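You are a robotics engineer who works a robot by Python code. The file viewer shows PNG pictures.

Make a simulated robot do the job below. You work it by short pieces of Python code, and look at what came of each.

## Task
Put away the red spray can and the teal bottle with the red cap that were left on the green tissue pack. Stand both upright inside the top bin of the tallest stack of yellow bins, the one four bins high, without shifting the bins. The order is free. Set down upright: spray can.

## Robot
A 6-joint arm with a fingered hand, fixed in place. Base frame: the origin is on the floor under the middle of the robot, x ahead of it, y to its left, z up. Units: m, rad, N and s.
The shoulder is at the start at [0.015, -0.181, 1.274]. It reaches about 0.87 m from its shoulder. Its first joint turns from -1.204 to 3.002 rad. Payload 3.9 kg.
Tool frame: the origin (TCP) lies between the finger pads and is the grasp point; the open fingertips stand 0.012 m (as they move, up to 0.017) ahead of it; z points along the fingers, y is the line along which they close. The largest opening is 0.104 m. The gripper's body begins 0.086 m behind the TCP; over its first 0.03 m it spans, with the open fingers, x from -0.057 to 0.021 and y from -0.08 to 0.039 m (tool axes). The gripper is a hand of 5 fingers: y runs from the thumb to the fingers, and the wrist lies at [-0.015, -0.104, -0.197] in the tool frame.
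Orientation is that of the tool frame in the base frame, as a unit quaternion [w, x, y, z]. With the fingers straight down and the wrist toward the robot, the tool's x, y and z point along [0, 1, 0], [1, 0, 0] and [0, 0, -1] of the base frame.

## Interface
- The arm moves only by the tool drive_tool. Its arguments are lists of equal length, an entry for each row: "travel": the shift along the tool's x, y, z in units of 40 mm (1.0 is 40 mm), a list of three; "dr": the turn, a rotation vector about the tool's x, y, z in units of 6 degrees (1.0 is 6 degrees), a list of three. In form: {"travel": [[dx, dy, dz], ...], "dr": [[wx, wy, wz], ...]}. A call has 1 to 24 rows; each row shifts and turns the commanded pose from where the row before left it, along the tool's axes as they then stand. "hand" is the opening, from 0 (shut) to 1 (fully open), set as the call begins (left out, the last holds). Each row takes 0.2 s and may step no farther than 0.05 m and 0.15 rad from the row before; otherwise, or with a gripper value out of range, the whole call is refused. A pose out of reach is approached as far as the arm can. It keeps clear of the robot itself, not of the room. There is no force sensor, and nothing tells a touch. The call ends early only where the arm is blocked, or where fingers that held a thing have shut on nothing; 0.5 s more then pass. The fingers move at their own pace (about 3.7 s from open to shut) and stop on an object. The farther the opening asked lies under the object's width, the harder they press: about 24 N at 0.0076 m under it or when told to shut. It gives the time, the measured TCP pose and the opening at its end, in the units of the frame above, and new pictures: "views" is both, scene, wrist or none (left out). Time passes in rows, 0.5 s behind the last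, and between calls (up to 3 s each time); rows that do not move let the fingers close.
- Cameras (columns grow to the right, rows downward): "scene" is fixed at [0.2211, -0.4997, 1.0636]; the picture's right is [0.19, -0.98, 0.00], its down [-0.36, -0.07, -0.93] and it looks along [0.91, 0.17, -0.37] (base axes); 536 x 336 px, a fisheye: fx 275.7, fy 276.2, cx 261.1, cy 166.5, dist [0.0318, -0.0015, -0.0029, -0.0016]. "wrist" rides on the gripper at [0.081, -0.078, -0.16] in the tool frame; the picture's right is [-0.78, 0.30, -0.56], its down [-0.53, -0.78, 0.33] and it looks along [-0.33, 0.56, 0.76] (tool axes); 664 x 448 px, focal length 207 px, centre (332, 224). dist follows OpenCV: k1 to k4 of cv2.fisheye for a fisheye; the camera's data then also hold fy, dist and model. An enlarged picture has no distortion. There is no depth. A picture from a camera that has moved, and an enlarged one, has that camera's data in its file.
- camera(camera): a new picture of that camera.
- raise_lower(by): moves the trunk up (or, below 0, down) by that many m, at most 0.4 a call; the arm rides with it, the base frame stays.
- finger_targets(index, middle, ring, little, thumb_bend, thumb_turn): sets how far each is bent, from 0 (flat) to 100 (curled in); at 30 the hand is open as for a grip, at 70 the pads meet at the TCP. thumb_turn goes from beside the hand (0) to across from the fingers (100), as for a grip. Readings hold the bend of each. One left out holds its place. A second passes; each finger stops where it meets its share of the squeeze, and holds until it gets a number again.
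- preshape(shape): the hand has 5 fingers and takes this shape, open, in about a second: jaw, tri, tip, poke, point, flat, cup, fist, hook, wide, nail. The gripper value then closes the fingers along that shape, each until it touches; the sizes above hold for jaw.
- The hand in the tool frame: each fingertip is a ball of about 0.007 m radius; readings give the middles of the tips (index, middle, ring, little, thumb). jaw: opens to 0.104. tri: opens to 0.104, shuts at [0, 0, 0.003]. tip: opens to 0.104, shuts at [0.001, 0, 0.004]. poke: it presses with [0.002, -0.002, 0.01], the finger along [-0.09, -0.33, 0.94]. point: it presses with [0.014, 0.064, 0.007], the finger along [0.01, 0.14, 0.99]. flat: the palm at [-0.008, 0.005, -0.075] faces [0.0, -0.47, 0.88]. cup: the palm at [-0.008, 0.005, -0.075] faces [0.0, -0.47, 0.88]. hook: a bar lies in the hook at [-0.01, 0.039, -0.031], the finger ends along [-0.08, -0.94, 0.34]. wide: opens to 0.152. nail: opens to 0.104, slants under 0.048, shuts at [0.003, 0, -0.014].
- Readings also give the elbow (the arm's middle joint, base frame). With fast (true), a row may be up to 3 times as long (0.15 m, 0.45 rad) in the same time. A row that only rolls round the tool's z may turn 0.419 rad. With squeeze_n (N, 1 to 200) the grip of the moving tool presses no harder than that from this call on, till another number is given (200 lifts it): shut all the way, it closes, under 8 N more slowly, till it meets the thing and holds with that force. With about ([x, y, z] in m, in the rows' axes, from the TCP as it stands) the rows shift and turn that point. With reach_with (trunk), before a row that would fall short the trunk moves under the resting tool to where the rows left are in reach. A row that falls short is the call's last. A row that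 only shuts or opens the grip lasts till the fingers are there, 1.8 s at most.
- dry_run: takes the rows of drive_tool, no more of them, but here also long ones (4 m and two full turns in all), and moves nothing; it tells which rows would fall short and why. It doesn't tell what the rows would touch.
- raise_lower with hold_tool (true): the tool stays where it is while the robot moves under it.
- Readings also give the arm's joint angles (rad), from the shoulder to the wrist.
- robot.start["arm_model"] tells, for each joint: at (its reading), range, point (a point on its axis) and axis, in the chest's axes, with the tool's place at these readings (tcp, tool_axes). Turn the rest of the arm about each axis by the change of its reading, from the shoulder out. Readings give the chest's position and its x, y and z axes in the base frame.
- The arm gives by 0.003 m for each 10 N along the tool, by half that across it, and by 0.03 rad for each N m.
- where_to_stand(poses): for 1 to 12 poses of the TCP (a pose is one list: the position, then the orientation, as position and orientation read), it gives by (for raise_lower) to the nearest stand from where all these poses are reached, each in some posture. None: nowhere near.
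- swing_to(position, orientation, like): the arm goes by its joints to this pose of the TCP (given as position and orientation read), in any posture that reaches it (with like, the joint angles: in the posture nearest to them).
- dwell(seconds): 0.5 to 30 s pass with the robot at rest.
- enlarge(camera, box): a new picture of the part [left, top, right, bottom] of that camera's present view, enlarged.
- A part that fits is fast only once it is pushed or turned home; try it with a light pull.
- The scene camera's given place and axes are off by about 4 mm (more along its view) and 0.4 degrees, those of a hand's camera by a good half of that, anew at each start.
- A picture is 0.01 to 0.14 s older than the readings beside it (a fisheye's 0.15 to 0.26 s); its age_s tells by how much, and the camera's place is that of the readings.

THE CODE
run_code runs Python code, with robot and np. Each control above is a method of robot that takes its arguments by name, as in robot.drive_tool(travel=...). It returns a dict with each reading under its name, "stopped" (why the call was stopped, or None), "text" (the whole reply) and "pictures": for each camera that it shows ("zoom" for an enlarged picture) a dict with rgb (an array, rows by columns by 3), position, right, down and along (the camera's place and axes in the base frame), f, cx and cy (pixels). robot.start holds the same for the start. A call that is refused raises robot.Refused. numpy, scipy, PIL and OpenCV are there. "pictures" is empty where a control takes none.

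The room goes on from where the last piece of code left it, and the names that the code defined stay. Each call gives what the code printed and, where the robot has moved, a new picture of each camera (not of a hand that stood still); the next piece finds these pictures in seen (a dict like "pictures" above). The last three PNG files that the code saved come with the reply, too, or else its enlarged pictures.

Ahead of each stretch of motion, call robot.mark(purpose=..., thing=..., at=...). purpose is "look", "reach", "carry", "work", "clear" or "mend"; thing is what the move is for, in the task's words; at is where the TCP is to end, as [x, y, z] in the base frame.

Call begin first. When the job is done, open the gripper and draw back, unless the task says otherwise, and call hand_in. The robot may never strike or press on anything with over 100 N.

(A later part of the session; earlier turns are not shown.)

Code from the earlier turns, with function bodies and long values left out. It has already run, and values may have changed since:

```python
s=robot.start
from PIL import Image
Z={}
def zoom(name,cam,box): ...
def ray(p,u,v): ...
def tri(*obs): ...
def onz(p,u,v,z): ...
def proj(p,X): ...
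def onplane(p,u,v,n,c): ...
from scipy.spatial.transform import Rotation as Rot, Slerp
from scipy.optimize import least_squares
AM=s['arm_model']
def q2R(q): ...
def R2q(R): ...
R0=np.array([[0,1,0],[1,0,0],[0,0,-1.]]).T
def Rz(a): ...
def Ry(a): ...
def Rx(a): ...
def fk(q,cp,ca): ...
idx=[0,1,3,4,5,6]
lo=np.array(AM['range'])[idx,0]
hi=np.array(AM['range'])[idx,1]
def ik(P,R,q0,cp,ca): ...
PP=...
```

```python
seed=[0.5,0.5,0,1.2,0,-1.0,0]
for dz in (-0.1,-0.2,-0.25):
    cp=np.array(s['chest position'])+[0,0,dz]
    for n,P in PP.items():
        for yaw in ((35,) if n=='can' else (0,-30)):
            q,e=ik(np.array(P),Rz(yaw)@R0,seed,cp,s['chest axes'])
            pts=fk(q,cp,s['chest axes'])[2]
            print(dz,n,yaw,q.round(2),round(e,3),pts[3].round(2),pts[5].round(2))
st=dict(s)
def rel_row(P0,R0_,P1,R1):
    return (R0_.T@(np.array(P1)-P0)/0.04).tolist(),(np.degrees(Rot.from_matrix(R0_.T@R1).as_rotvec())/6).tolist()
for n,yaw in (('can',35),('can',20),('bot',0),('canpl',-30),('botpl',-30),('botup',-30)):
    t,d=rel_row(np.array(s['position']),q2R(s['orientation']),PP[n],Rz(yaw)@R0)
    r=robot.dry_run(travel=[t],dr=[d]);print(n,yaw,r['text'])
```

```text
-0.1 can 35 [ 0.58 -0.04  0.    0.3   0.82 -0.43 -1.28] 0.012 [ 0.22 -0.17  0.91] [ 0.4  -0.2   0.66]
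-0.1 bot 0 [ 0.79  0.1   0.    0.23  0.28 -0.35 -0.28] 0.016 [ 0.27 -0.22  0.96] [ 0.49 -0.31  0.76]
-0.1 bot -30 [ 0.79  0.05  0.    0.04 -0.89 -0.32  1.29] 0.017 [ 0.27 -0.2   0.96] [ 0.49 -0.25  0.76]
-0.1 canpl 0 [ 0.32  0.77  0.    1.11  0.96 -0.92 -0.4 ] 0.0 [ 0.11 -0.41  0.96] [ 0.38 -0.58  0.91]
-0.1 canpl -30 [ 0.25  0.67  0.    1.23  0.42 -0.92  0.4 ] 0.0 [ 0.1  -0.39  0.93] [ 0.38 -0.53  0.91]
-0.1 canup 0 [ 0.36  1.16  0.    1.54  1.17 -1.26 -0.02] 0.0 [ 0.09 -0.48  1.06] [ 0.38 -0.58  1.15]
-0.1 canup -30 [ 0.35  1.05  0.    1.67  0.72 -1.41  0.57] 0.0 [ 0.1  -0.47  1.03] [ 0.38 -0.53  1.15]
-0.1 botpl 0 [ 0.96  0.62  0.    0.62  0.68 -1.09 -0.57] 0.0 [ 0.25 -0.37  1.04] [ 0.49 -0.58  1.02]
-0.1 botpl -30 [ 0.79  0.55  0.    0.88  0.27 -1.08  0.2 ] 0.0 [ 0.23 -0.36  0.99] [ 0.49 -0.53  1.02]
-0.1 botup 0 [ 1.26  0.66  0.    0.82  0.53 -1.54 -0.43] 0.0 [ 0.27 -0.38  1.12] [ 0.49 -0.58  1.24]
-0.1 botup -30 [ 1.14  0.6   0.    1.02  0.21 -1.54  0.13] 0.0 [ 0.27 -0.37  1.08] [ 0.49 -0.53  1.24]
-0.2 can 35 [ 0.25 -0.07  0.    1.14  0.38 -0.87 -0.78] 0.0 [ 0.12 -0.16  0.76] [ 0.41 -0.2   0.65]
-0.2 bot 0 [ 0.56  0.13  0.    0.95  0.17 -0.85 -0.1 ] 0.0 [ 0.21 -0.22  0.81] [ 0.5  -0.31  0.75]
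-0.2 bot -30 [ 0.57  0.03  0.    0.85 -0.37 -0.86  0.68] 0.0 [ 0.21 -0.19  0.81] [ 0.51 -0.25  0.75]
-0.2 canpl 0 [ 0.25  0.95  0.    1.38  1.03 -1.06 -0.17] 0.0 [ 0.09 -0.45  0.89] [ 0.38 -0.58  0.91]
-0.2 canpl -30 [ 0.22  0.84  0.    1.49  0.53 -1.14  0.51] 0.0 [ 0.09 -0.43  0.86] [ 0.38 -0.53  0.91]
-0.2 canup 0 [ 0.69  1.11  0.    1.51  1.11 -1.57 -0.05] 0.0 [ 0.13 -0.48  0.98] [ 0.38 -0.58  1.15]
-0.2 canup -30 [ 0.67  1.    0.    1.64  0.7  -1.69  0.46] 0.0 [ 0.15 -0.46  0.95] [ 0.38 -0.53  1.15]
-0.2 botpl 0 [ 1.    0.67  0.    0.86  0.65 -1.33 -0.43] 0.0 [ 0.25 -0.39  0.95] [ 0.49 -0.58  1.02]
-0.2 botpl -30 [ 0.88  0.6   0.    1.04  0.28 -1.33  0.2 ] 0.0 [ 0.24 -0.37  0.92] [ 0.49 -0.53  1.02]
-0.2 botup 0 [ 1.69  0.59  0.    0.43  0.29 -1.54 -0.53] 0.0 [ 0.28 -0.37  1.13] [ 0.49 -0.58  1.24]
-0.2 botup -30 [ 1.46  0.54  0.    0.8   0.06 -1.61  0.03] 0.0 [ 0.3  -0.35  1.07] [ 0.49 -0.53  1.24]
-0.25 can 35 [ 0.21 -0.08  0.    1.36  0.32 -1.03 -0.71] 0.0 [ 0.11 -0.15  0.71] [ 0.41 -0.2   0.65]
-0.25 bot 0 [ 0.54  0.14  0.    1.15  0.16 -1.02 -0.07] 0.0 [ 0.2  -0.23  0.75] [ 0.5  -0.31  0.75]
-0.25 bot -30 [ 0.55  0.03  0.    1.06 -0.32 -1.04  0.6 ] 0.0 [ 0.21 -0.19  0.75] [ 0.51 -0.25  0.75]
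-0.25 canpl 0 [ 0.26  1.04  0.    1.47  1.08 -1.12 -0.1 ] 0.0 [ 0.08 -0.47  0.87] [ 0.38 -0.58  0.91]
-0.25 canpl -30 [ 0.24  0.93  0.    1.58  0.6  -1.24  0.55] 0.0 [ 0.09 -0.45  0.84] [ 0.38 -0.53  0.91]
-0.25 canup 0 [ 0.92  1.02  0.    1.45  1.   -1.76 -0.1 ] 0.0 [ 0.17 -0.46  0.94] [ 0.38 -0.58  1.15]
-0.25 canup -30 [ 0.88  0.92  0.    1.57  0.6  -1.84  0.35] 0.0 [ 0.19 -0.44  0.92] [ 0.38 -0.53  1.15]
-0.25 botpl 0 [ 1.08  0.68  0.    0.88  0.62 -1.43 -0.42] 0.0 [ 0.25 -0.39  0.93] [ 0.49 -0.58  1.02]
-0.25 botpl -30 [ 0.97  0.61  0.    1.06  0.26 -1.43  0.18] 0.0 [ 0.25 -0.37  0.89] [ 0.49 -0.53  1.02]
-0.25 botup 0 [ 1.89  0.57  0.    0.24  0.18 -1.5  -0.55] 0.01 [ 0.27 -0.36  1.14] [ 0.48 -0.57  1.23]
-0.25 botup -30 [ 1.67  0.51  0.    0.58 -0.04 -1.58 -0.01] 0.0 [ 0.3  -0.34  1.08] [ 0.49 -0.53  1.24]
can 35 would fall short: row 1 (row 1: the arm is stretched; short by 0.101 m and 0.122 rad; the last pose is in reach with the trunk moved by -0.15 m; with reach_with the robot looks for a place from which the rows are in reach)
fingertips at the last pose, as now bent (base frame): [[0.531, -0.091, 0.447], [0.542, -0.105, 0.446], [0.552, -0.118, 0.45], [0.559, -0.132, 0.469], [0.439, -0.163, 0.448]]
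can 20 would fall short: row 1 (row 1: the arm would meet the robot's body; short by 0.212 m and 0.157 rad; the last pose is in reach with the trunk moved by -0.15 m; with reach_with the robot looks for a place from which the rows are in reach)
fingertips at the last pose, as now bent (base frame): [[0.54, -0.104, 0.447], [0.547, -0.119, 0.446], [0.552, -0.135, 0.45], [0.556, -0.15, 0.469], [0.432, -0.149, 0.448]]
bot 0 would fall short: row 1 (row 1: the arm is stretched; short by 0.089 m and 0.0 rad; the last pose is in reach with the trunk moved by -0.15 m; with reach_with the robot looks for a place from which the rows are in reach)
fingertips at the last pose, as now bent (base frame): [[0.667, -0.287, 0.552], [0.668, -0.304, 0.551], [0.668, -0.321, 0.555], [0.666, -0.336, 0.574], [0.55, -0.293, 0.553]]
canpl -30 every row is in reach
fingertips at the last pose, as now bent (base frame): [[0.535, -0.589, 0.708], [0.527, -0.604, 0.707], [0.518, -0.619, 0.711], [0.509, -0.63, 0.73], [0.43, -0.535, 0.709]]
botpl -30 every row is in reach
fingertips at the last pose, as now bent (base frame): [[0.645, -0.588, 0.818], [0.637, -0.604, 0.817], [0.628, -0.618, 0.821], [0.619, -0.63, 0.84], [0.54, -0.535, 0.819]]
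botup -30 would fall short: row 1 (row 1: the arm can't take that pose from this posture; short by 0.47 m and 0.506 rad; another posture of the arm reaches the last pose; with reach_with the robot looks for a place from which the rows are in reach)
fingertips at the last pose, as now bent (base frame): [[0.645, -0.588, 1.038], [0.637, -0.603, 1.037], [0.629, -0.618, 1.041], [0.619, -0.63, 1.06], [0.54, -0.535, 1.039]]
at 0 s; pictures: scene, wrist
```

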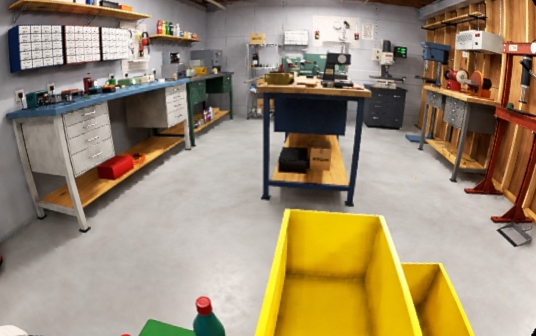

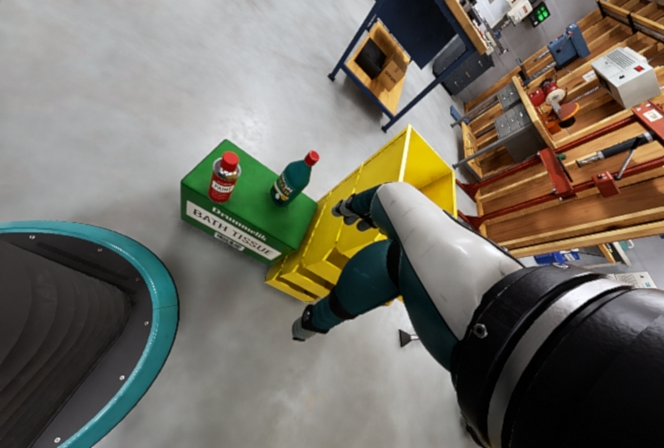

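```python
CAM=np.array([0.2211,-0.4997,1.0636])
def segd(a,b,p):
    t=np.clip((p-a)@(b-a)/((b-a)@(b-a)),0,1);return np.linalg.norm(a+t*(b-a)-p)
tests=[('can',[0.486,-0.13,0.45],35),('can',[0.486,-0.13,0.45],50),('can',[0.486,-0.13,0.6],35),('can',[0.486,-0.13,0.6],50),('bot',[0.608,-0.294,0.555],0),('bot',[0.608,-0.294,0.555],-15),
('canup',[0.59,-0.566,0.94],-30),('canpl',[0.59,-0.566,0.71],-30),('canpl',[0.59,-0.566,0.71],-15),('botup',[0.49,-0.56,1.04],-60),('botmid',[0.49,-0.56,0.93],-60),('botpl',[0.49,-0.56,0.82],-60)]
for dz in (-0.17,-0.2):
    cp=np.array(s['chest position'])+[0,0,dz]
    for n,P,yaw in tests:
        q,e=ik(np.array(P),Rz(yaw)@R0,seed,cp,s['chest axes'])
        pts=fk(q,cp,s['chest axes'])[2]
        print(dz,n,yaw,q.round(2),round(e,3),pts[3].round(2),pts[5].round(2),round(segd(pts[3],pts[5],CAM),3))
```

```text
-0.17 can 35 [ 0.31 -0.06  0.    0.97  0.43 -0.76 -0.85] 0.0 [ 0.14 -0.16  0.8 ] [ 0.41 -0.2   0.65] 0.44
-0.17 can 50 [ 0.4  -0.02  0.    0.86  0.61 -0.89 -1.17] 0.0 [ 0.16 -0.17  0.81] [ 0.43 -0.22  0.65] 0.418
-0.17 can 35 [ 0.2  -0.1   0.    1.6   0.27 -1.25 -0.64] 0.0 [ 0.1  -0.15  0.79] [ 0.41 -0.2   0.8 ] 0.424
-0.17 can 50 [ 0.26 -0.04  0.    1.55  0.45 -1.36 -0.87] 0.0 [ 0.12 -0.17  0.79] [ 0.43 -0.22  0.8 ] 0.412
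-0.17 bot 0 [ 0.6   0.12  0.    0.79  0.18 -0.73 -0.12] 0.0 [ 0.22 -0.22  0.85] [ 0.5  -0.31  0.75] 0.354
-0.17 bot -15 [ 0.58  0.07  0.    0.76 -0.13 -0.71  0.32] 0.0 [ 0.22 -0.2   0.84] [ 0.5  -0.28  0.75] 0.369
-0.17 canup -30 [ 1.06  0.6   0.    1.04  0.24 -1.5   0.15] 0.0 [ 0.26 -0.37  0.99] [ 0.49 -0.53  1.14] 0.14
-0.17 canpl -30 [ 0.8   0.53  0.    0.74  0.26 -0.96  0.18] 0.0 [ 0.24 -0.35  0.92] [ 0.49 -0.53  0.91] 0.197
-0.17 canpl -15 [ 0.85  0.57  0.    0.67  0.5  -0.95 -0.22] 0.0 [ 0.24 -0.36  0.94] [ 0.49 -0.55  0.91] 0.179
-0.17 botup -60 [ 1.05  0.66  0.    1.42 -0.01 -1.98  0.55] 0.0 [ 0.25 -0.38  0.99] [ 0.42 -0.48  1.24] 0.12
-0.17 botmid -60 [ 0.71  0.72  0.    1.55  0.15 -1.82  0.77] 0.0 [ 0.19 -0.4   0.93] [ 0.42 -0.48  1.13] 0.109
-0.17 botpl -60 [ 0.48  0.7   0.    1.51  0.14 -1.59  0.89] 0.0 [ 0.15 -0.39  0.89] [ 0.42 -0.48  1.02] 0.145
-0.2 can 35 [ 0.25 -0.07  0.    1.14  0.38 -0.87 -0.78] 0.0 [ 0.12 -0.16  0.76] [ 0.41 -0.2   0.65] 0.467
-0.2 can 50 [ 0.33 -0.03  0.    1.06  0.55 -1.   -1.08] 0.0 [ 0.14 -0.17  0.77] [ 0.43 -0.22  0.65] 0.447
-0.2 can 35 [ 0.21 -0.11  0.    1.69  0.25 -1.34 -0.61] 0.0 [ 0.1  -0.14  0.76] [ 0.41 -0.2   0.8 ] 0.431
-0.2 can 50 [ 0.26 -0.05  0.    1.63  0.44 -1.45 -0.83] 0.0 [ 0.12 -0.17  0.76] [ 0.43 -0.22  0.8 ] 0.421
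-0.2 bot 0 [ 0.56  0.13  0.    0.95  0.17 -0.85 -0.1 ] 0.0 [ 0.21 -0.22  0.81] [ 0.5  -0.31  0.75] 0.375
-0.2 bot -15 [ 0.55  0.07  0.    0.93 -0.11 -0.83  0.29] 0.0 [ 0.21 -0.21  0.8 ] [ 0.5  -0.28  0.75] 0.39
-0.2 canup -30 [ 1.14  0.6   0.    1.02  0.21 -1.54  0.13] 0.0 [ 0.27 -0.37  0.98] [ 0.49 -0.53  1.14] 0.148
-0.2 canpl -30 [ 0.79  0.55  0.    0.85  0.27 -1.05  0.19] 0.0 [ 0.23 -0.35  0.89] [ 0.49 -0.53  0.91] 0.211
-0.2 canpl -15 [ 0.83  0.59  0.    0.79  0.5  -1.05 -0.17] 0.0 [ 0.23 -0.37  0.91] [ 0.49 -0.55  0.91] 0.194
-0.2 botup -60 [ 1.15  0.63  0.    1.36 -0.07 -2.    0.49] 0.0 [ 0.27 -0.38  0.99] [ 0.42 -0.48  1.24] 0.133
-0.2 botmid -60 [ 0.79  0.71  0.    1.53  0.12 -1.88  0.72] 0.0 [ 0.21 -0.4   0.92] [ 0.42 -0.48  1.13] 0.12
-0.2 botpl -60 [ 0.52  0.71  0.    1.53  0.16 -1.66  0.86] 0.0 [ 0.16 -0.4   0.87] [ 0.42 -0.48  1.02] 0.153
at 0 s; pictures: none, as the robot has not moved
```

```python
robot.mark(purpose='reach',thing='red spray can',at=[0.486,-0.13,0.45])
st=robot.raise_lower(by=-0.17)
print(st['text'])
r=robot.camera(camera='wrist');W1=r['pictures']['wrist'];print({k:v for k,v in W1.items() if k!='rgb'})
def zoom_at(name,X,half=38,W=None):
    W=W or robot.camera(camera='wrist')['pictures']['wrist']
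    u,v=proj(W,X);u=float(np.clip(u,half,664-half));v=float(np.clip(v,half,448-half))
    return zoom(name,'wrist',[int(u-half),int(v-half),int(u+half),int(v+half)])
zoom_at('w1_can',[0.486,-0.13,0.41],60,W1)
zoom_at('w1_bot',[0.608,-0.294,0.45],70,W1)
```

```text
t: 2.6
position: [0.2076, -0.3191, 0.63]
orientation: [-0.039, 0.706, 0.706, -0.037]
finger_gap: 0.1036
shape: jaw
bend: [30.0, 30.0, 30.0, 30.0, 30.0, 97.0]
fingertips: [[0.0061, 0.0584, 0.0026], [-0.0112, 0.0591, 0.0039], [-0.0278, 0.0587, 0.0], [-0.0433, 0.0569, -0.0191], [-0.0001, -0.0594, 0.0019]]
joint angles: [-1.098, 1.117, 0.0, 2.281, -0.349, -0.639, 1.389]
elbow: [-0.0762, -0.4791, 1.0221]
trunk travel left (down, up): [-0.207, 0.25]
chest position: [0.0133, -0.0034, 1.1017]
chest axes: [[0.9867, 0.0005, -0.1625], [0.0, 1.0, 0.0034], [0.1625, -0.0033, 0.9867]]
the hand was carried 0.02 m aside
{'position': array([ 0.1472, -0.2396,  0.7965]), 'right': array([ 0.3531, -0.7779,  0.5197]), 'down': array([-0.8079, -0.5337, -0.25  ]), 'along': array([ 0.4718, -0.3316, -0.817 ]), 'f': 207.3, 'cx': 332.0, 'cy': 224.0, 'age_s': 0.028}
w1_can (448, 664, 3) {'position': array([ 0.1472, -0.2396,  0.7965]), 'right': array([ 0.3531, -0.7779,  0.5197]), 'down': array([-0.8079, -0.5337, -0.25  ]), 'along': array([ 0.4718, -0.3316, -0.817 ]), 'f': 774.1, 'cx': 626.9, 'cy': 642.1, 'age_s': 0.028}
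w1_bot (448, 664, 3) {'position': array([ 0.1472, -0.2396,  0.7965]), 'right': array([ 0.3531, -0.7779,  0.5197]), 'down': array([-0.8079, -0.5337, -0.25  ]), 'along': array([ 0.4718, -0.3316, -0.817 ]), 'f': 663.5, 'cx': 303.2, 'cy': 553.6, 'age_s': 0.028}
at 3 s; pictures: scene, wrist, w1_can.png, w1_bot.png
```

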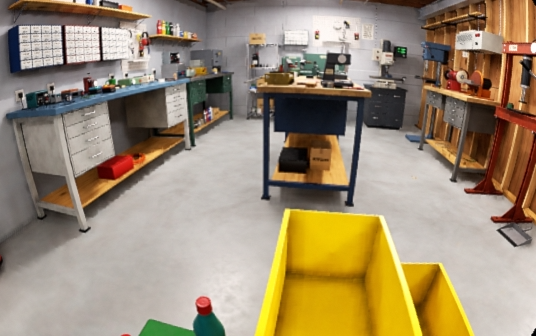

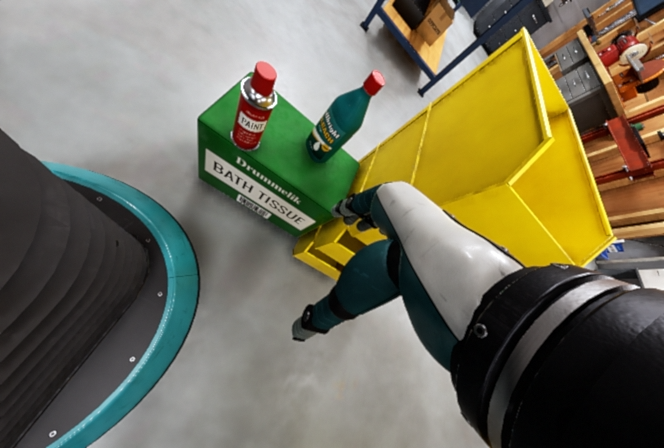

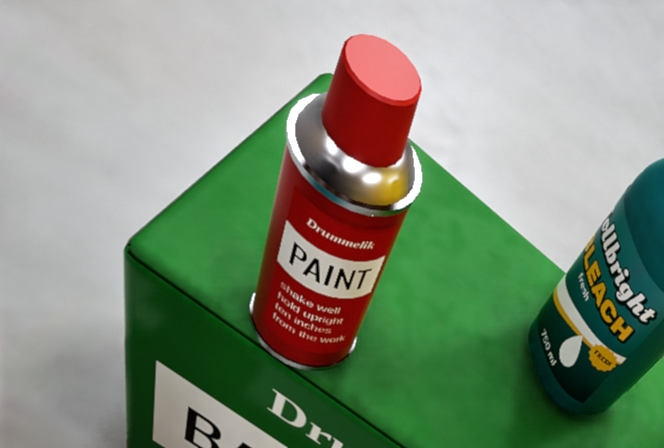

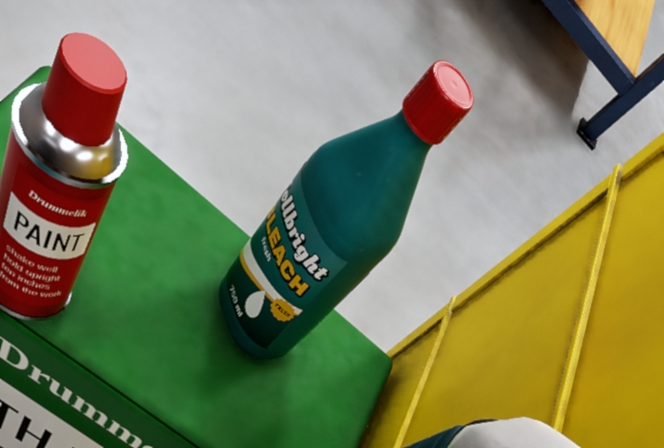

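```python
print('bottle cap',tri(('w_bot',448,93),('w1_bot',453.5,85)),tri(('w_bot',448,93),('w1_bot',453.5,85),('s_obj2',419.5,152.5)))
print('can cap',tri(('w_can',367,107),('w1_can',383,67.5)),tri(('w_can',367,107),('w1_can',383,67.5),('s_obj2',110,352)))
zoom('w1_bin','wrist',[400,15,640,280])
import cv2
def circ(c,r,n=120):
    a=np.linspace(0,2*np.pi,n);return np.c_[c[0]+r*np.cos(a),c[1]+r*np.sin(a),np.full(n,c[2])]
def overlay(p,curves,fn,k=2):
    if isinstance(p,str):p=Z[p]
    im=cv2.resize(p['rgb'],None,fx=k,fy=k,interpolation=cv2.INTER_CUBIC)
    for c in curves:
        uv=(proj(p,c)*k*16).astype(np.int32)
        cv2.polylines(im,[uv],False,(0,255,255),1,cv2.LINE_AA,4)
    Image.fromarray(im).save(fn)
c=tri(('w_can',367,107),('w1_can',383,67.5))[0]
overlay('w1_can',[circ(c,0.019),circ(c-[0,0,0.036],0.021),circ(c-[0,0,0.052],0.033),circ(c-[0,0,0.2],0.033)],'ov1.png')
b=tri(('w_bot',448,93),('w1_bot',453.5,85))[0]
overlay('w1_bot',[circ(b,0.016),circ(b-[0,0,0.028],0.017),circ(b-[0,0,0.095],0.04),circ(b-[0,0,0.265],0.04)],'ov2.png')
```

```text
bottle cap (array([ 0.601 , -0.292 ,  0.5852]), [0.0005, 0.0005]) (array([ 0.604 , -0.2938,  0.5814]), [0.0021, 0.0023, 0.0041])
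can cap (array([ 0.4809, -0.1317,  0.5201]), [0.0003, 0.0003]) (array([ 0.4829, -0.1322,  0.5155]), [0.0019, 0.0026, 0.0044])
w1_bin (448, 664, 3) {'position': array([ 0.1472, -0.2396,  0.7965]), 'right': array([ 0.3531, -0.7779,  0.5197]), 'down': array([-0.8079, -0.5337, -0.25  ]), 'along': array([ 0.4718, -0.3316, -0.817 ]), 'f': 350.5, 'cx': 102.7, 'cy': 353.3, 'age_s': 0.028}
at 3 s; pictures: w1_bin.png, ov1.png, ov2.png
```

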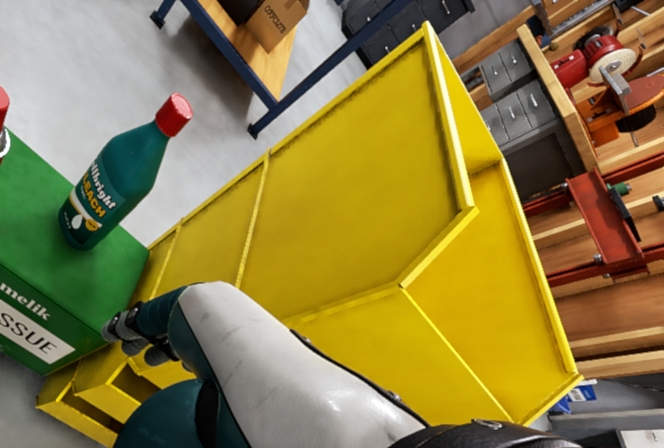

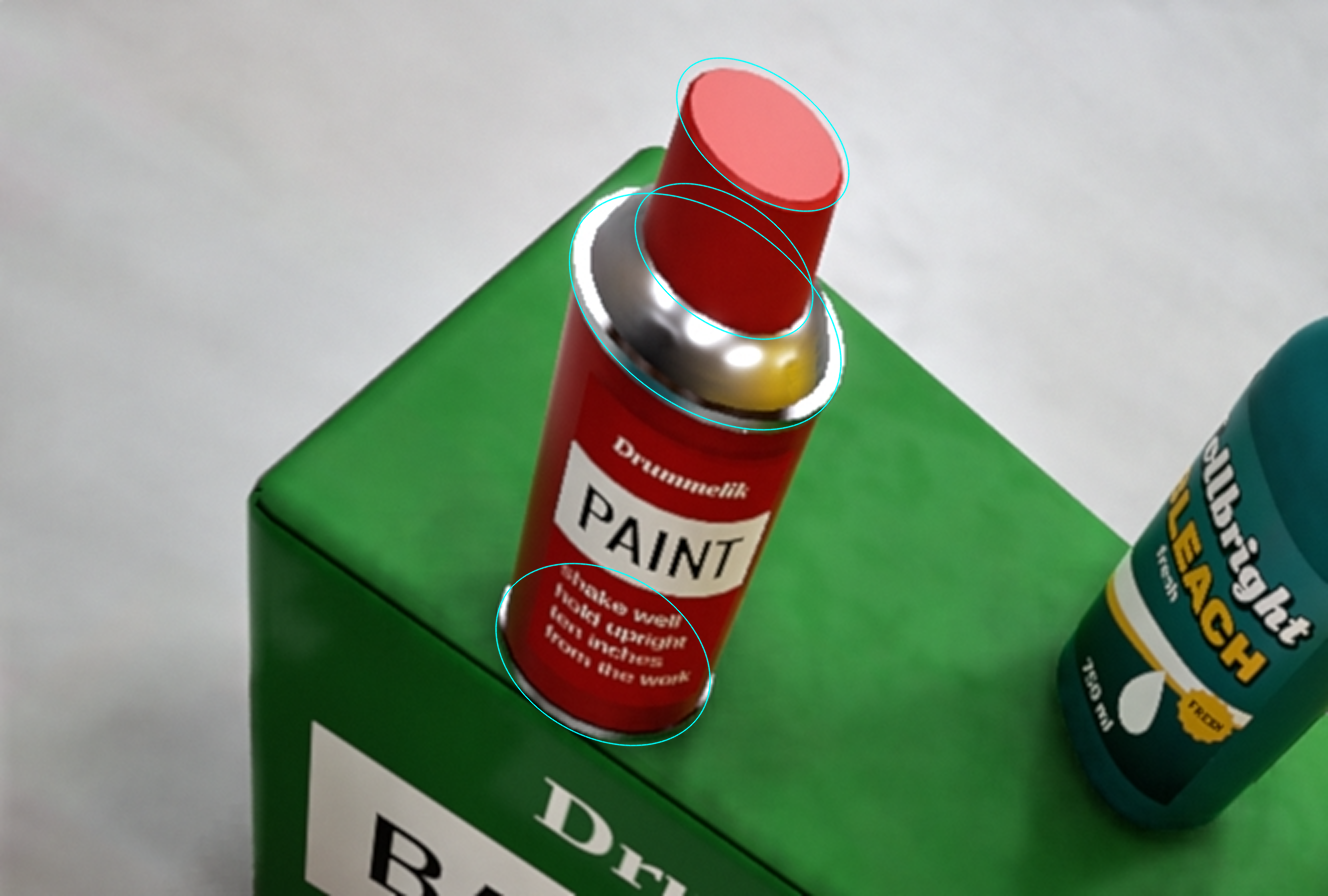

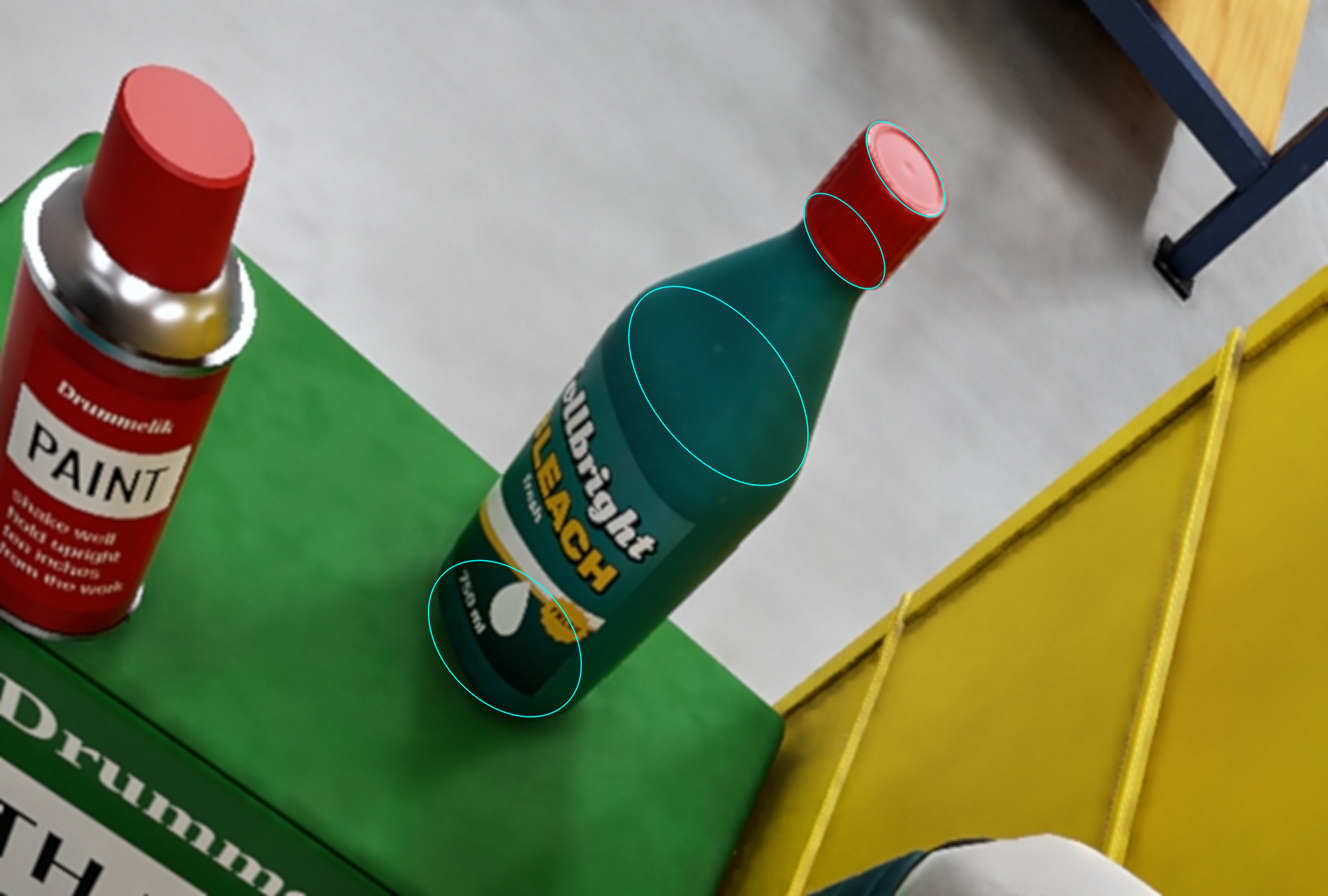

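```python
print('bin far left',tri(('w_bin',426,30),('w1_bin',425,21)))
print('seam 3/4',tri(('w_bin',324,117),('w1_bin',268,150)),'seam 2/3',tri(('w_bin',259,171),('w1_bin',181,219)))
print('near left lip corner',tri(('w1_bin',474,207),('s_all',191,345)),'near right',tri(('w1_bin',584,378),('s_all',447,413)))
print('near left lower',tri(('w1_bin',401,288),('s_all',193,404)))
p=zoom('w1_hand','wrist',[270,160,470,360])
P=np.array(st['position']);R=q2R(st['orientation'])
pt=dict(p);pt['position']=R.T@(p['position']-P)
for k in('right','down','along'):pt[k]=R.T@p[k]
Z['hand_t']=pt
print(pt['position'],pt['right'],pt['down'],pt['along'])
overlay(pt,[circ([-0.004,0,-0.054],0.018),circ([-0.004,0,-0.02],0.018),circ([-0.004,0,-0.003],0.033)]+[circ(t,0.002) for t in st['fingertips']]+[circ([-0.008,0.005,-0.075],0.002)],'ov1.png')
```

```text
bin far left (array([ 0.7536, -0.4498,  0.7569]), [0.0003, 0.0003])
seam 3/4 (array([ 0.7236, -0.4422,  0.5742]), [0.0001, 0.0001]) seam 2/3 (array([ 0.7149, -0.4388,  0.397 ]), [0.0006, 0.0006])
near left lip corner (array([ 0.3686, -0.4416,  0.7561]), [0.0231, 0.0231]) near right (array([ 0.3677, -0.6376,  0.7618]), [0.0244, 0.0244])
near left lower (array([ 0.3446, -0.4537,  0.717 ]), [0.0172, 0.0172])
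w1_hand (448, 664, 3) {'position': array([ 0.1472, -0.2396,  0.7965]), 'right': array([ 0.3531, -0.7779,  0.5197]), 'down': array([-0.8079, -0.5337, -0.25  ]), 'along': array([ 0.4718, -0.3316, -0.817 ]), 'f': 464.5, 'cx': 246.9, 'cy': 143.4, 'age_s': 0.028}
[ 0.07996081 -0.07791066 -0.15882965] [-0.77637522  0.29515842 -0.55679362] [-0.53452686 -0.77647921  0.33376513] [-0.3338347   0.55671859  0.7606981 ]
at 3 s; pictures: w1_hand.png, ov1.png
```

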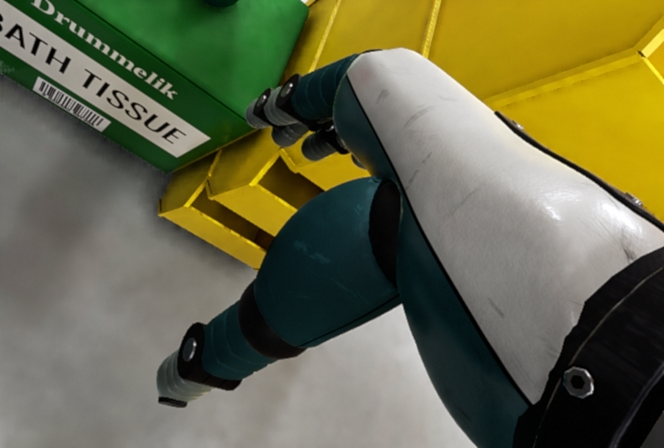

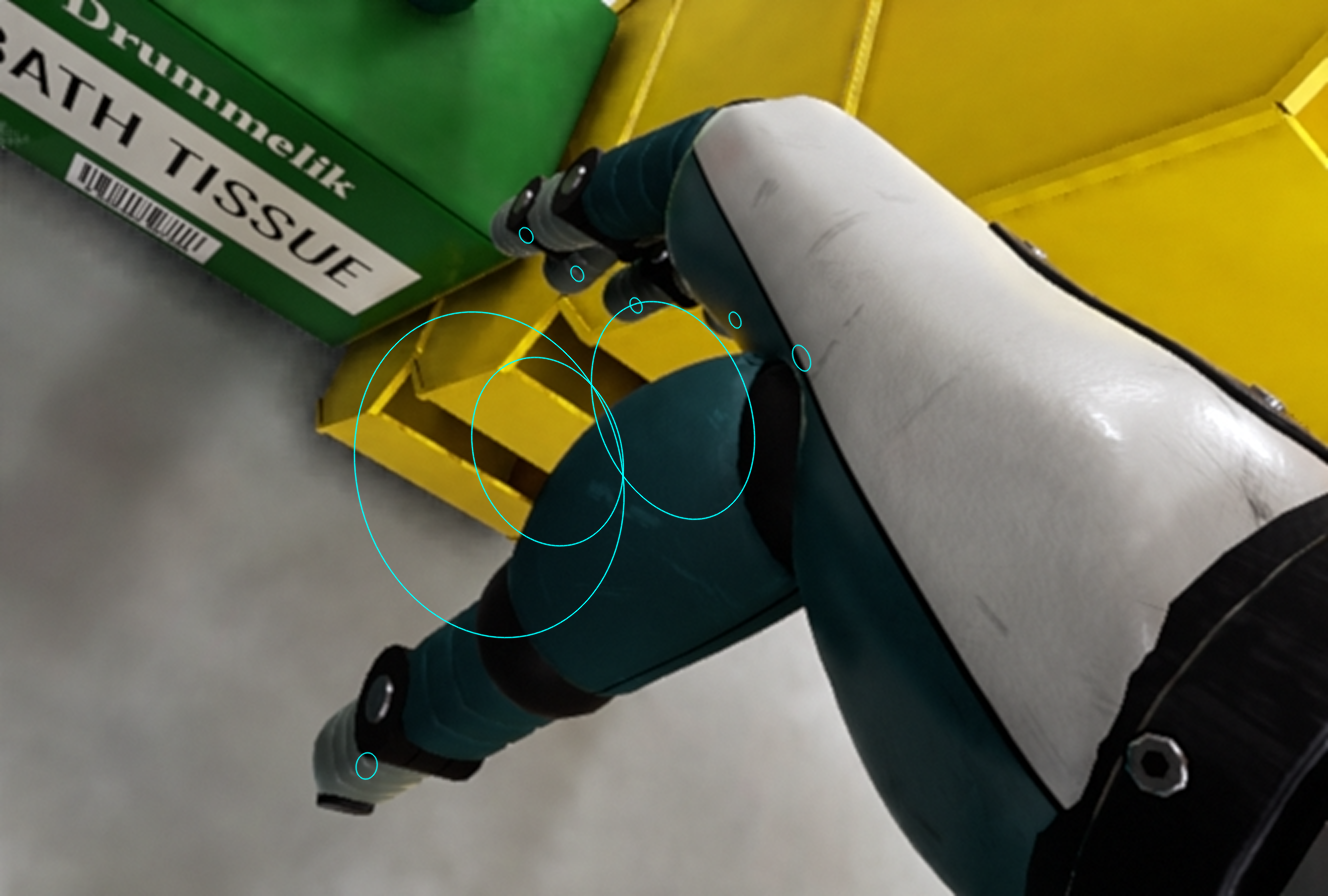

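```python
for x in (0,-0.008):
    print(x)
    for q in [(750,355),(680,372),(620,402),(560,460),(520,530),(480,600),(410,648),(700,655),(600,700),(480,770),(668,220),(690,290),(750,350)]:
        print(q,onplane('hand_t',q[0]/2,q[1]/2,[1,0,0],x))
for q in [(425,21),(474,207),(401,288),(285,320)]:print(q,onplane('w1_bin',*q,[0,1,0],-0.452))
for q in [(584,378),(520,425),(502,158)]:print(q,onplane('w1_bin',*q,[0,1,0],-0.672))
def show(tests,st):
    for n,P,R in tests:
        q,e=ik(np.array(P),R,seed,st['chest position'],st['chest axes'])
        pts=fk(q,st['chest position'],st['chest axes'])[2]
        print(n,q.round(2),round(e,3),pts[3].round(2),pts[5].round(2),round(segd(pts[3],pts[5],CAM),3))
show([(n+str(y),P,Rz(y)@R0) for n,P,y in tests],st)
```

```text
0
(750, 355) [ 0.      0.0012 -0.0728]
(680, 372) [ 0.      0.003  -0.0579]
(620, 402) [ 0.      0.0013 -0.0439]
(560, 460) [ 0.     -0.0071 -0.0307]
(520, 530) [ 0.     -0.0195 -0.0246]
(480, 600) [ 0.     -0.0317 -0.0186]
(410, 648) [ 0.     -0.0392  0.0007]
(700, 655) [ 0.     -0.0429 -0.0731]
(600, 700) [ 0.     -0.0482 -0.0564]
(480, 770) [ 0.     -0.0581 -0.0333]
(668, 220) [ 0.      0.0432 -0.0442]
(690, 290) [ 0.      0.0207 -0.0557]
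(750, 350) [ 0.      0.0022 -0.0726]
-0.008
(750, 355) [-0.008   0.0091 -0.0642]
(680, 372) [-0.008   0.0111 -0.0478]
(620, 402) [-0.008   0.0092 -0.0324]
(560, 460) [-0.008   0.     -0.0179]
(520, 530) [-0.008  -0.0137 -0.0111]
(480, 600) [-0.008  -0.0271 -0.0045]
(410, 648) [-0.008  -0.0354  0.0166]
(700, 655) [-0.008  -0.0394 -0.0646]
(600, 700) [-0.008  -0.0453 -0.0462]
(480, 770) [-0.008  -0.0562 -0.0207]
(668, 220) [-0.008   0.0553 -0.0327]
(690, 290) [-0.008   0.0306 -0.0454]
(750, 350) [-0.008   0.0102 -0.064 ]
(425, 21) [ 0.7607 -0.452   0.7564]
(474, 207) [ 0.4166 -0.452   0.7596]
(401, 288) [ 0.3664 -0.452   0.7186]
(285, 320) [ 0.3741 -0.452   0.6345]
(584, 378) [ 0.4179 -0.672   0.7601]
(520, 425) [ 0.3771 -0.672   0.7176]
(502, 158) [ 0.7693 -0.672   0.7563]
can35 [ 0.29 -0.07  0.    1.21  0.39 -0.84 -0.81] 0.0 [ 0.13 -0.16  0.77] [ 0.41 -0.2   0.65] 0.46
can50 [ 0.36 -0.02  0.    1.15  0.56 -0.97 -1.11] 0.0 [ 0.15 -0.17  0.78] [ 0.43 -0.22  0.65] 0.441
can35 [ 0.22 -0.12  0.    1.77  0.26 -1.31 -0.64] 0.0 [ 0.1  -0.14  0.77] [ 0.41 -0.2   0.8 ] 0.429
can50 [ 0.28 -0.05  0.    1.73  0.44 -1.42 -0.85] 0.0 [ 0.12 -0.16  0.77] [ 0.43 -0.22  0.8 ] 0.419
bot0 [ 0.56  0.14  0.    1.11  0.17 -0.86 -0.08] 0.0 [ 0.21 -0.23  0.8 ] [ 0.5  -0.31  0.75] 0.375
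bot-15 [ 0.55  0.08  0.    1.08 -0.1  -0.84  0.3 ] 0.0 [ 0.21 -0.21  0.8 ] [ 0.5  -0.28  0.75] 0.391
canup-30 [ 1.06  0.71  0.    1.29  0.37 -1.61  0.23] 0.0 [ 0.27 -0.4   0.96] [ 0.49 -0.53  1.14] 0.138
canpl-30 [ 0.72  0.61  0.    1.08  0.35 -1.08  0.28] 0.0 [ 0.22 -0.37  0.88] [ 0.49 -0.53  0.91] 0.209
canpl-15 [ 0.74  0.67  0.    1.04  0.59 -1.06 -0.06] 0.0 [ 0.22 -0.38  0.89] [ 0.49 -0.55  0.91] 0.193
botup-60 [ 1.07  0.81  0.    1.59  0.19 -2.01  0.64] 0.02 [ 0.25 -0.42  0.98] [ 0.43 -0.49  1.23] 0.101
botmid-60 [ 0.68  0.92  0.    1.74  0.38 -1.87  0.93] 0.0 [ 0.18 -0.44  0.94] [ 0.42 -0.48  1.13] 0.088
botpl-60 [ 0.43  0.87  0.    1.71  0.32 -1.62  1.04] 0.0 [ 0.14 -0.43  0.9 ] [ 0.42 -0.48  1.02] 0.13
at 3 s; pictures: none, as the robot has not moved
```

```python
from scipy.interpolate import BSpline
def curve(ctrl,n=400):
    c=np.array(ctrl,float);k=min(3,len(c)-1)
    t=np.r_[[0]*k,np.linspace(0,1,len(c)-k+1),[1]*k]
    return BSpline(t,c,k)(np.linspace(0,1,n))
def plan(st,ctrl,R1,n,rot=(0,1),ease=0.3):
    P0=np.array(st['position']);Ra=q2R(st['orientation'])
    C=curve([P0]+list(ctrl));L=np.r_[0,np.cumsum(np.linalg.norm(np.diff(C,axis=0),axis=1))]
    tt=(np.arange(n)+0.5)/n;w=np.minimum(1,np.minimum(tt,1-tt)/ease);w=np.sin(w*np.pi/2);u=np.cumsum(w)/w.sum()
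    Ps=np.c_[[np.interp(u*L[-1],L,C[:,i]) for i in range(3)]].T
    sl=Slerp([0,1],Rot.from_matrix([Ra,R1]))
    Rs=sl(np.clip((u-rot[0])/(rot[1]-rot[0]),0,1)).as_matrix()
    T=[];D=[];p,r=P0,Ra
    for a,b in zip(Ps,Rs):
        t,d=rel_row(p,r,a,b);T.append(t);D.append(d);p,r=a,b
    print('len %.3f max step %.3f m %.3f rad'%(L[-1],0.04*np.linalg.norm(T,axis=1).max(),np.radians(6*np.linalg.norm(D,axis=1).max())))
    return dict(travel=T,dr=D),Ps,Rs
def check(st,Ps,Rs,every=2):
    q=st['joint angles']
    for i,(p,r) in enumerate(zip(Ps,Rs)):
        q,e=ik(p,r,q,st['chest position'],st['chest axes']);pts=fk(q,st['chest position'],st['chest axes'])[2]
        if i%every==0 or i==len(Ps)-1 or e>0.002: print(i,p.round(3),q.round(2),round(e,3),'el',pts[3].round(2),'wr',pts[5].round(2),round(segd(pts[3],pts[5],CAM),2))
CAN=np.array([0.481,-0.132,0.520])
Rc=Rz(40)@R0
g=CAN+Rc@np.array([0.0025,0,0])
rows,Ps,Rs=plan(st,[[0.40,-0.19,0.65],[g[0],g[1],0.63],[g[0],g[1],0.565]],Rc,13)
check(st,Ps,Rs)
print(robot.dry_run(**rows)['text'])
```

```text
len 0.364 max step 0.036 m 0.069 rad
0 [ 0.214 -0.315  0.631] [-1.01  0.97  0.    2.3  -0.19 -0.65  1.11] 0.0 el [-0.11 -0.45  1.  ] wr [ 0.13 -0.33  0.84] 0.27
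2 [ 0.255 -0.287  0.634] [-0.69  0.63  0.    2.37  0.19 -0.9   0.42] 0.0 el [-0.13 -0.38  0.9 ] wr [ 0.17 -0.31  0.84] 0.29
4 [ 0.314 -0.247  0.637] [-0.37  0.33  0.    2.34  0.3  -1.19 -0.02] 0.0 el [-0.08 -0.29  0.81] wr [ 0.23 -0.29  0.84] 0.31
6 [ 0.373 -0.206  0.636] [-0.13  0.1   0.    2.22  0.29 -1.36 -0.3 ] 0.0 el [-0.01 -0.21  0.77] wr [ 0.29 -0.26  0.84] 0.34
8 [ 0.43  -0.166  0.625] [ 0.07 -0.04  0.    2.03  0.27 -1.39 -0.51] 0.0 el [ 0.05 -0.17  0.76] wr [ 0.35 -0.23  0.83] 0.38
10 [ 0.474 -0.134  0.591] [ 0.2  -0.1   0.    1.78  0.29 -1.31 -0.67] 0.0 el [ 0.1  -0.15  0.77] wr [ 0.4  -0.21  0.79] 0.43
12 [ 0.479 -0.13   0.565] [ 0.22 -0.08  0.    1.68  0.34 -1.24 -0.74] 0.0 el [ 0.1  -0.15  0.77] wr [ 0.41 -0.21  0.76] 0.44
would fall short: row 9, 10, 11, 12 (row 9: the arm would meet the robot's body; short by 0.034 m and 0.07 rad; another posture of the arm reaches the last pose; with reach_with the robot looks for a place from which the rows are in reach)
fingertips at the last pose, as now bent (base frame): [[0.519, -0.088, 0.56], [0.531, -0.101, 0.559], [0.542, -0.114, 0.563], [0.55, -0.126, 0.582], [0.434, -0.168, 0.562]]
at 3 s; pictures: scene, wrist
```

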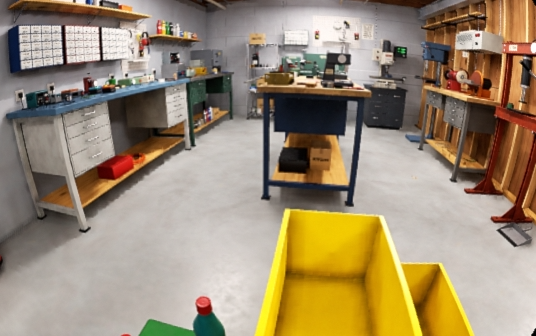

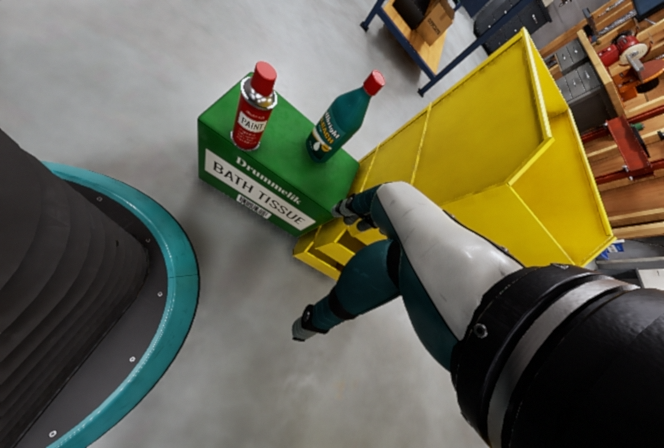

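```python
def fake(P,R): return dict(position=list(P),orientation=R2q(R))
def cat(*rs): return dict(travel=sum([r['travel'] for r in rs],[]),dr=sum([r['dr'] for r in rs],[]))
for yaw in (50,60,70,80):
    Rc=Rz(yaw)@R0
    g=CAN+Rc@np.array([0.0025,0,0])
    rows,Ps,Rs=plan(st,[[0.40,-0.23,0.65],[g[0],g[1],0.63],[g[0],g[1],0.565]],Rc,14)
    r2,_,_=plan(fake(Ps[-1],Rc),[[g[0],g[1],0.508]],Rc,3)
    r3,_,_=plan(fake([g[0],g[1],0.508],Rc),[[g[0],g[1],0.62]],Rc,4)
    print(yaw,robot.dry_run(**cat(rows,r2,r3))['text'].split('\n')[0])
    check(st,Ps,Rs,4)
```

```text
len 0.364 max step 0.033 m 0.080 rad
len 0.057 max step 0.023 m 0.000 rad
len 0.112 max step 0.035 m 0.000 rad
50 would fall short: row 9, 10, 11, 12, 13, 15, 16, 17 (row 9: the arm would meet the robot's body; short by 0.006 m and 0.017 rad; another posture of the arm reaches the last pose; with reach_with the robot looks for a place from which the rows are in reach)
0 [ 0.213 -0.317  0.631] [-1.03  1.01  0.    2.29 -0.22 -0.64  1.18] 0.0 el [-0.1  -0.46  1.  ] wr [ 0.13 -0.33  0.84] 0.27
4 [ 0.31  -0.265  0.637] [-0.43  0.49  0.    2.33  0.38 -1.1   0.06] 0.0 el [-0.08 -0.34  0.84] wr [ 0.23 -0.31  0.84] 0.29
8 [ 0.418 -0.19   0.629] [ 0.04  0.1   0.    2.07  0.42 -1.41 -0.51] 0.0 el [ 0.04 -0.21  0.77] wr [ 0.35 -0.26  0.83] 0.36
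12 [ 0.479 -0.131  0.571] [ 0.25 -0.05  0.    1.67  0.44 -1.34 -0.87] 0.0 el [ 0.11 -0.17  0.77] wr [ 0.42 -0.22  0.77] 0.43
13 [ 0.479 -0.13   0.565] [ 0.26 -0.04  0.    1.65  0.45 -1.32 -0.9 ] 0.0 el [ 0.11 -0.17  0.77] wr [ 0.42 -0.22  0.76] 0.43
len 0.363 max step 0.033 m 0.096 rad
len 0.057 max step 0.023 m 0.000 rad
len 0.112 max step 0.035 m 0.000 rad
60 would fall short: row 10, 11, 12, 13, 15, 16, 17 (row 10: the arm would meet the robot's body; short by 0.018 m and 0.052 rad; another posture of the arm reaches the last pose; with reach_with the robot looks for a place from which the rows are in reach)
0 [ 0.213 -0.317  0.631] [-1.03  1.02  0.    2.29 -0.23 -0.63  1.19] 0.0 el [-0.1  -0.46  1.01] wr [ 0.13 -0.33  0.84] 0.27
4 [ 0.31  -0.265  0.637] [-0.43  0.53  0.    2.33  0.43 -1.08  0.03] 0.0 el [-0.08 -0.35  0.84] wr [ 0.23 -0.31  0.84] 0.29
8 [ 0.417 -0.19   0.629] [ 0.06  0.14  0.    2.05  0.51 -1.45 -0.59] 0.0 el [ 0.05 -0.23  0.77] wr [ 0.36 -0.27  0.83] 0.35
12 [ 0.479 -0.131  0.571] [ 0.3  -0.01  0.    1.63  0.53 -1.42 -1.02] 0.0 el [ 0.13 -0.18  0.77] wr [ 0.44 -0.23  0.77] 0.42
13 [ 0.479 -0.131  0.565] [ 0.3  -0.01  0.    1.6   0.55 -1.41 -1.04] 0.0 el [ 0.13 -0.18  0.77] wr [ 0.44 -0.23  0.76] 0.42
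len 0.363 max step 0.033 m 0.112 rad
len 0.057 max step 0.023 m 0.000 rad
len 0.112 max step 0.035 m 0.000 rad
70 every row is in reach
0 [ 0.213 -0.317  0.631] [-1.04  1.03  0.    2.29 -0.24 -0.63  1.2 ] 0.0 el [-0.09 -0.46  1.01] wr [ 0.13 -0.33  0.84] 0.27
4 [ 0.309 -0.265  0.637] [-0.43  0.57  0.    2.32  0.49 -1.07 -0.01] 0.0 el [-0.08 -0.36  0.85] wr [ 0.23 -0.32  0.84] 0.29
8 [ 0.417 -0.19   0.629] [ 0.09  0.18  0.    2.03  0.6  -1.49 -0.68] 0.0 el [ 0.06 -0.24  0.77] wr [ 0.36 -0.27  0.83] 0.35
12 [ 0.478 -0.131  0.571] [ 0.35  0.01  0.    1.57  0.6  -1.5  -1.16] 0.0 el [ 0.15 -0.18  0.78] wr [ 0.45 -0.23  0.77] 0.42
13 [ 0.479 -0.131  0.565] [ 0.36  0.01  0.    1.54  0.61 -1.5  -1.19] 0.0 el [ 0.15 -0.18  0.78] wr [ 0.46 -0.23  0.76] 0.42
len 0.363 max step 0.033 m 0.128 rad
len 0.057 max step 0.023 m 0.000 rad
len 0.112 max step 0.035 m 0.000 rad
80 every row is in reach
0 [ 0.213 -0.317  0.631] [-1.04  1.04  0.    2.29 -0.24 -0.63  1.21] 0.0 el [-0.09 -0.47  1.01] wr [ 0.13 -0.33  0.84] 0.26
4 [ 0.309 -0.266  0.637] [-0.43  0.61  0.    2.32  0.54 -1.05 -0.05] 0.0 el [-0.07 -0.37  0.86] wr [ 0.24 -0.32  0.84] 0.28
8 [ 0.417 -0.19   0.629] [ 0.12  0.2   0.    2.    0.68 -1.53 -0.77] 0.0 el [ 0.07 -0.25  0.77] wr [ 0.38 -0.28  0.83] 0.35
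12 [ 0.478 -0.132  0.571] [ 0.41  0.02  0.    1.5   0.65 -1.59 -1.31] 0.0 el [ 0.16 -0.19  0.78] wr [ 0.47 -0.24  0.77] 0.41
13 [ 0.479 -0.132  0.565] [ 0.42  0.02  0.    1.47  0.65 -1.59 -1.34] 0.0 el [ 0.17 -0.19  0.78] wr [ 0.48 -0.24  0.76] 0.42
at 3 s; pictures: scene, wrist
```

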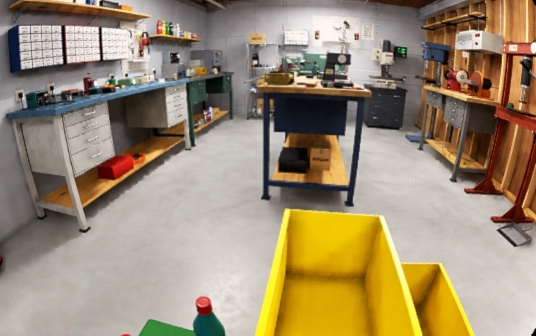

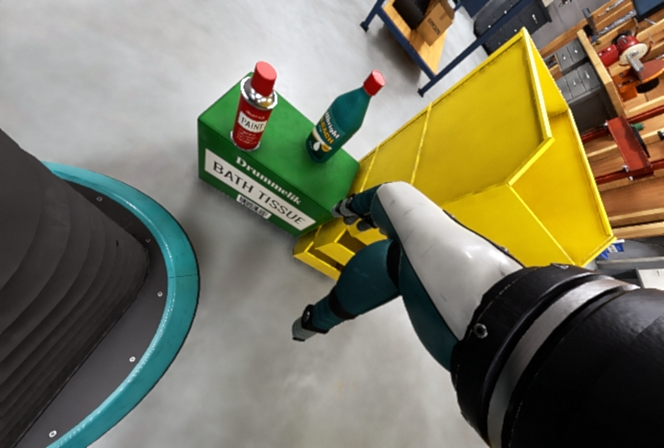

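```python
Rc=Rz(75)@R0
g=CAN+Rc@np.array([0.0025,0,0])
robot.mark(purpose='reach',thing='red spray can',at=[float(g[0]),float(g[1]),0.508])
st=robot.preshape(shape='tri');print(st['text'])
rows,Ps,Rs=plan(st,[[0.40,-0.23,0.65],[g[0],g[1],0.63],[g[0],g[1],0.56]],Rc,14)
d=robot.dry_run(**rows)['text'];print(d)
if d.startswith('every'):
    st=robot.drive_tool(**rows,hand=0.7);print(st['text'])
    zoom_at('w2_can',CAN-[0,0,0.03],75)
```

```text
t: 3.5
position: [0.2067, -0.3205, 0.6297]
orientation: [-0.039, 0.707, 0.705, -0.037]
finger_gap: 0.102
shape: tri
bend: [31.0, 30.0, 92.0, 92.0, 30.0, 97.0]
fingertips: [[0.0097, 0.0576, 0.0034], [-0.009, 0.059, 0.0038], [-0.0257, -0.0071, -0.0499], [-0.0369, -0.0078, -0.0564], [-0.0002, -0.0602, 0.0023]]
joint angles: [-1.096, 1.115, 0.0, 2.279, -0.347, -0.637, 1.388]
elbow: [-0.0762, -0.4791, 1.0221]
trunk travel left (down, up): [-0.207, 0.25]
chest position: [0.0134, -0.0035, 1.1017]
chest axes: [[0.9867, 0.0006, -0.1626], [0.0, 1.0, 0.0035], [0.1626, -0.0035, 0.9867]]
len 0.368 max step 0.033 m 0.120 rad
every row is in reach
fingertips at the last pose, as now bent (base frame): [[0.484, -0.071, 0.556], [0.502, -0.075, 0.555], [0.501, -0.143, 0.609], [0.512, -0.146, 0.615], [0.463, -0.187, 0.557]]
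t: 7.6
position: [0.4784, -0.1282, 0.5598]
orientation: [-0.003, 0.131, 0.991, -0.001]
finger_gap: 0.0734
shape: tri
bend: [42.0, 42.0, 95.0, 96.0, 42.0, 99.0]
fingertips: [[0.0097, 0.0445, 0.0038], [-0.0087, 0.0432, 0.0033], [-0.0245, -0.007, -0.0559], [-0.0355, -0.0082, -0.0619], [0.0005, -0.0452, 0.0029]]
joint angles: [0.389, 0.002, 0.0, 1.494, 0.618, -1.539, -1.271]
elbow: [0.1552, -0.1799, 0.7848]
joints allow a turn about the tool's z of: [0.0, -1.92]
trunk travel left (down, up): [-0.207, 0.25]
chest position: [0.0156, -0.0031, 1.1018]
chest axes: [[0.9864, 0.0003, -0.1644], [0.0, 1.0, 0.0019], [0.1644, -0.0019, 0.9864]]
w2_can (448, 664, 3) {'position': array([ 0.3805, -0.1837,  0.7195]), 'right': array([0.8291, 0.0859, 0.5525]), 'down': array([ 0.3144, -0.8887, -0.3337]), 'along': array([ 0.4623,  0.4505, -0.7638]), 'f': 619.3, 'cx': 433.5, 'cy': 68.7, 'age_s': 0.037}
at 8 s; pictures: scene, wrist, w2_can.png
```

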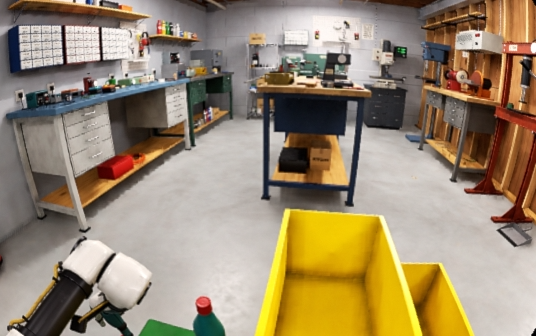

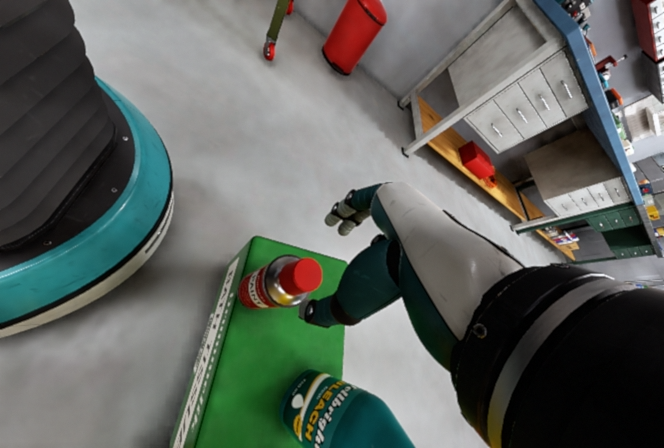

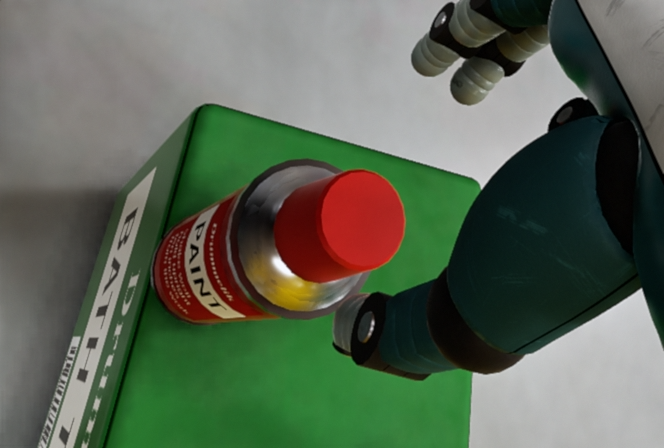

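```python
print(tri(('w_can',367,107),('w1_can',383,67.5),('w2_can',363,219.5)))
print(tri(('w1_can',383,67.5),('w2_can',363,219.5)))
print(onz('w2_can',363,219.5,0.52))
c=tri(('w_can',367,107),('w1_can',383,67.5),('w2_can',363,219.5))[0]
c=onz('w2_can',363,219.5,c[2])
P=np.array(st['position']);R=q2R(st['orientation'])
overlay('w2_can',[circ(c,0.0165),circ(c-[0,0,0.035],0.019),circ(c-[0,0,0.05],0.033),circ(c-[0,0,0.2],0.033)]+[circ(P+R@np.array(t),0.007) for t in st['fingertips']],'ov1.png')
print(R.T@(c-P))
```

```text
(array([ 0.477 , -0.1337,  0.5237]), [0.0016, 0.0005, 0.0017])
(array([ 0.476 , -0.1345,  0.5243]), [0.0009, 0.0009])
[ 0.4782 -0.1344  0.52  ]
[-0.00011896 -0.00727578  0.0361202 ]
at 8 s; pictures: ov1.png
```

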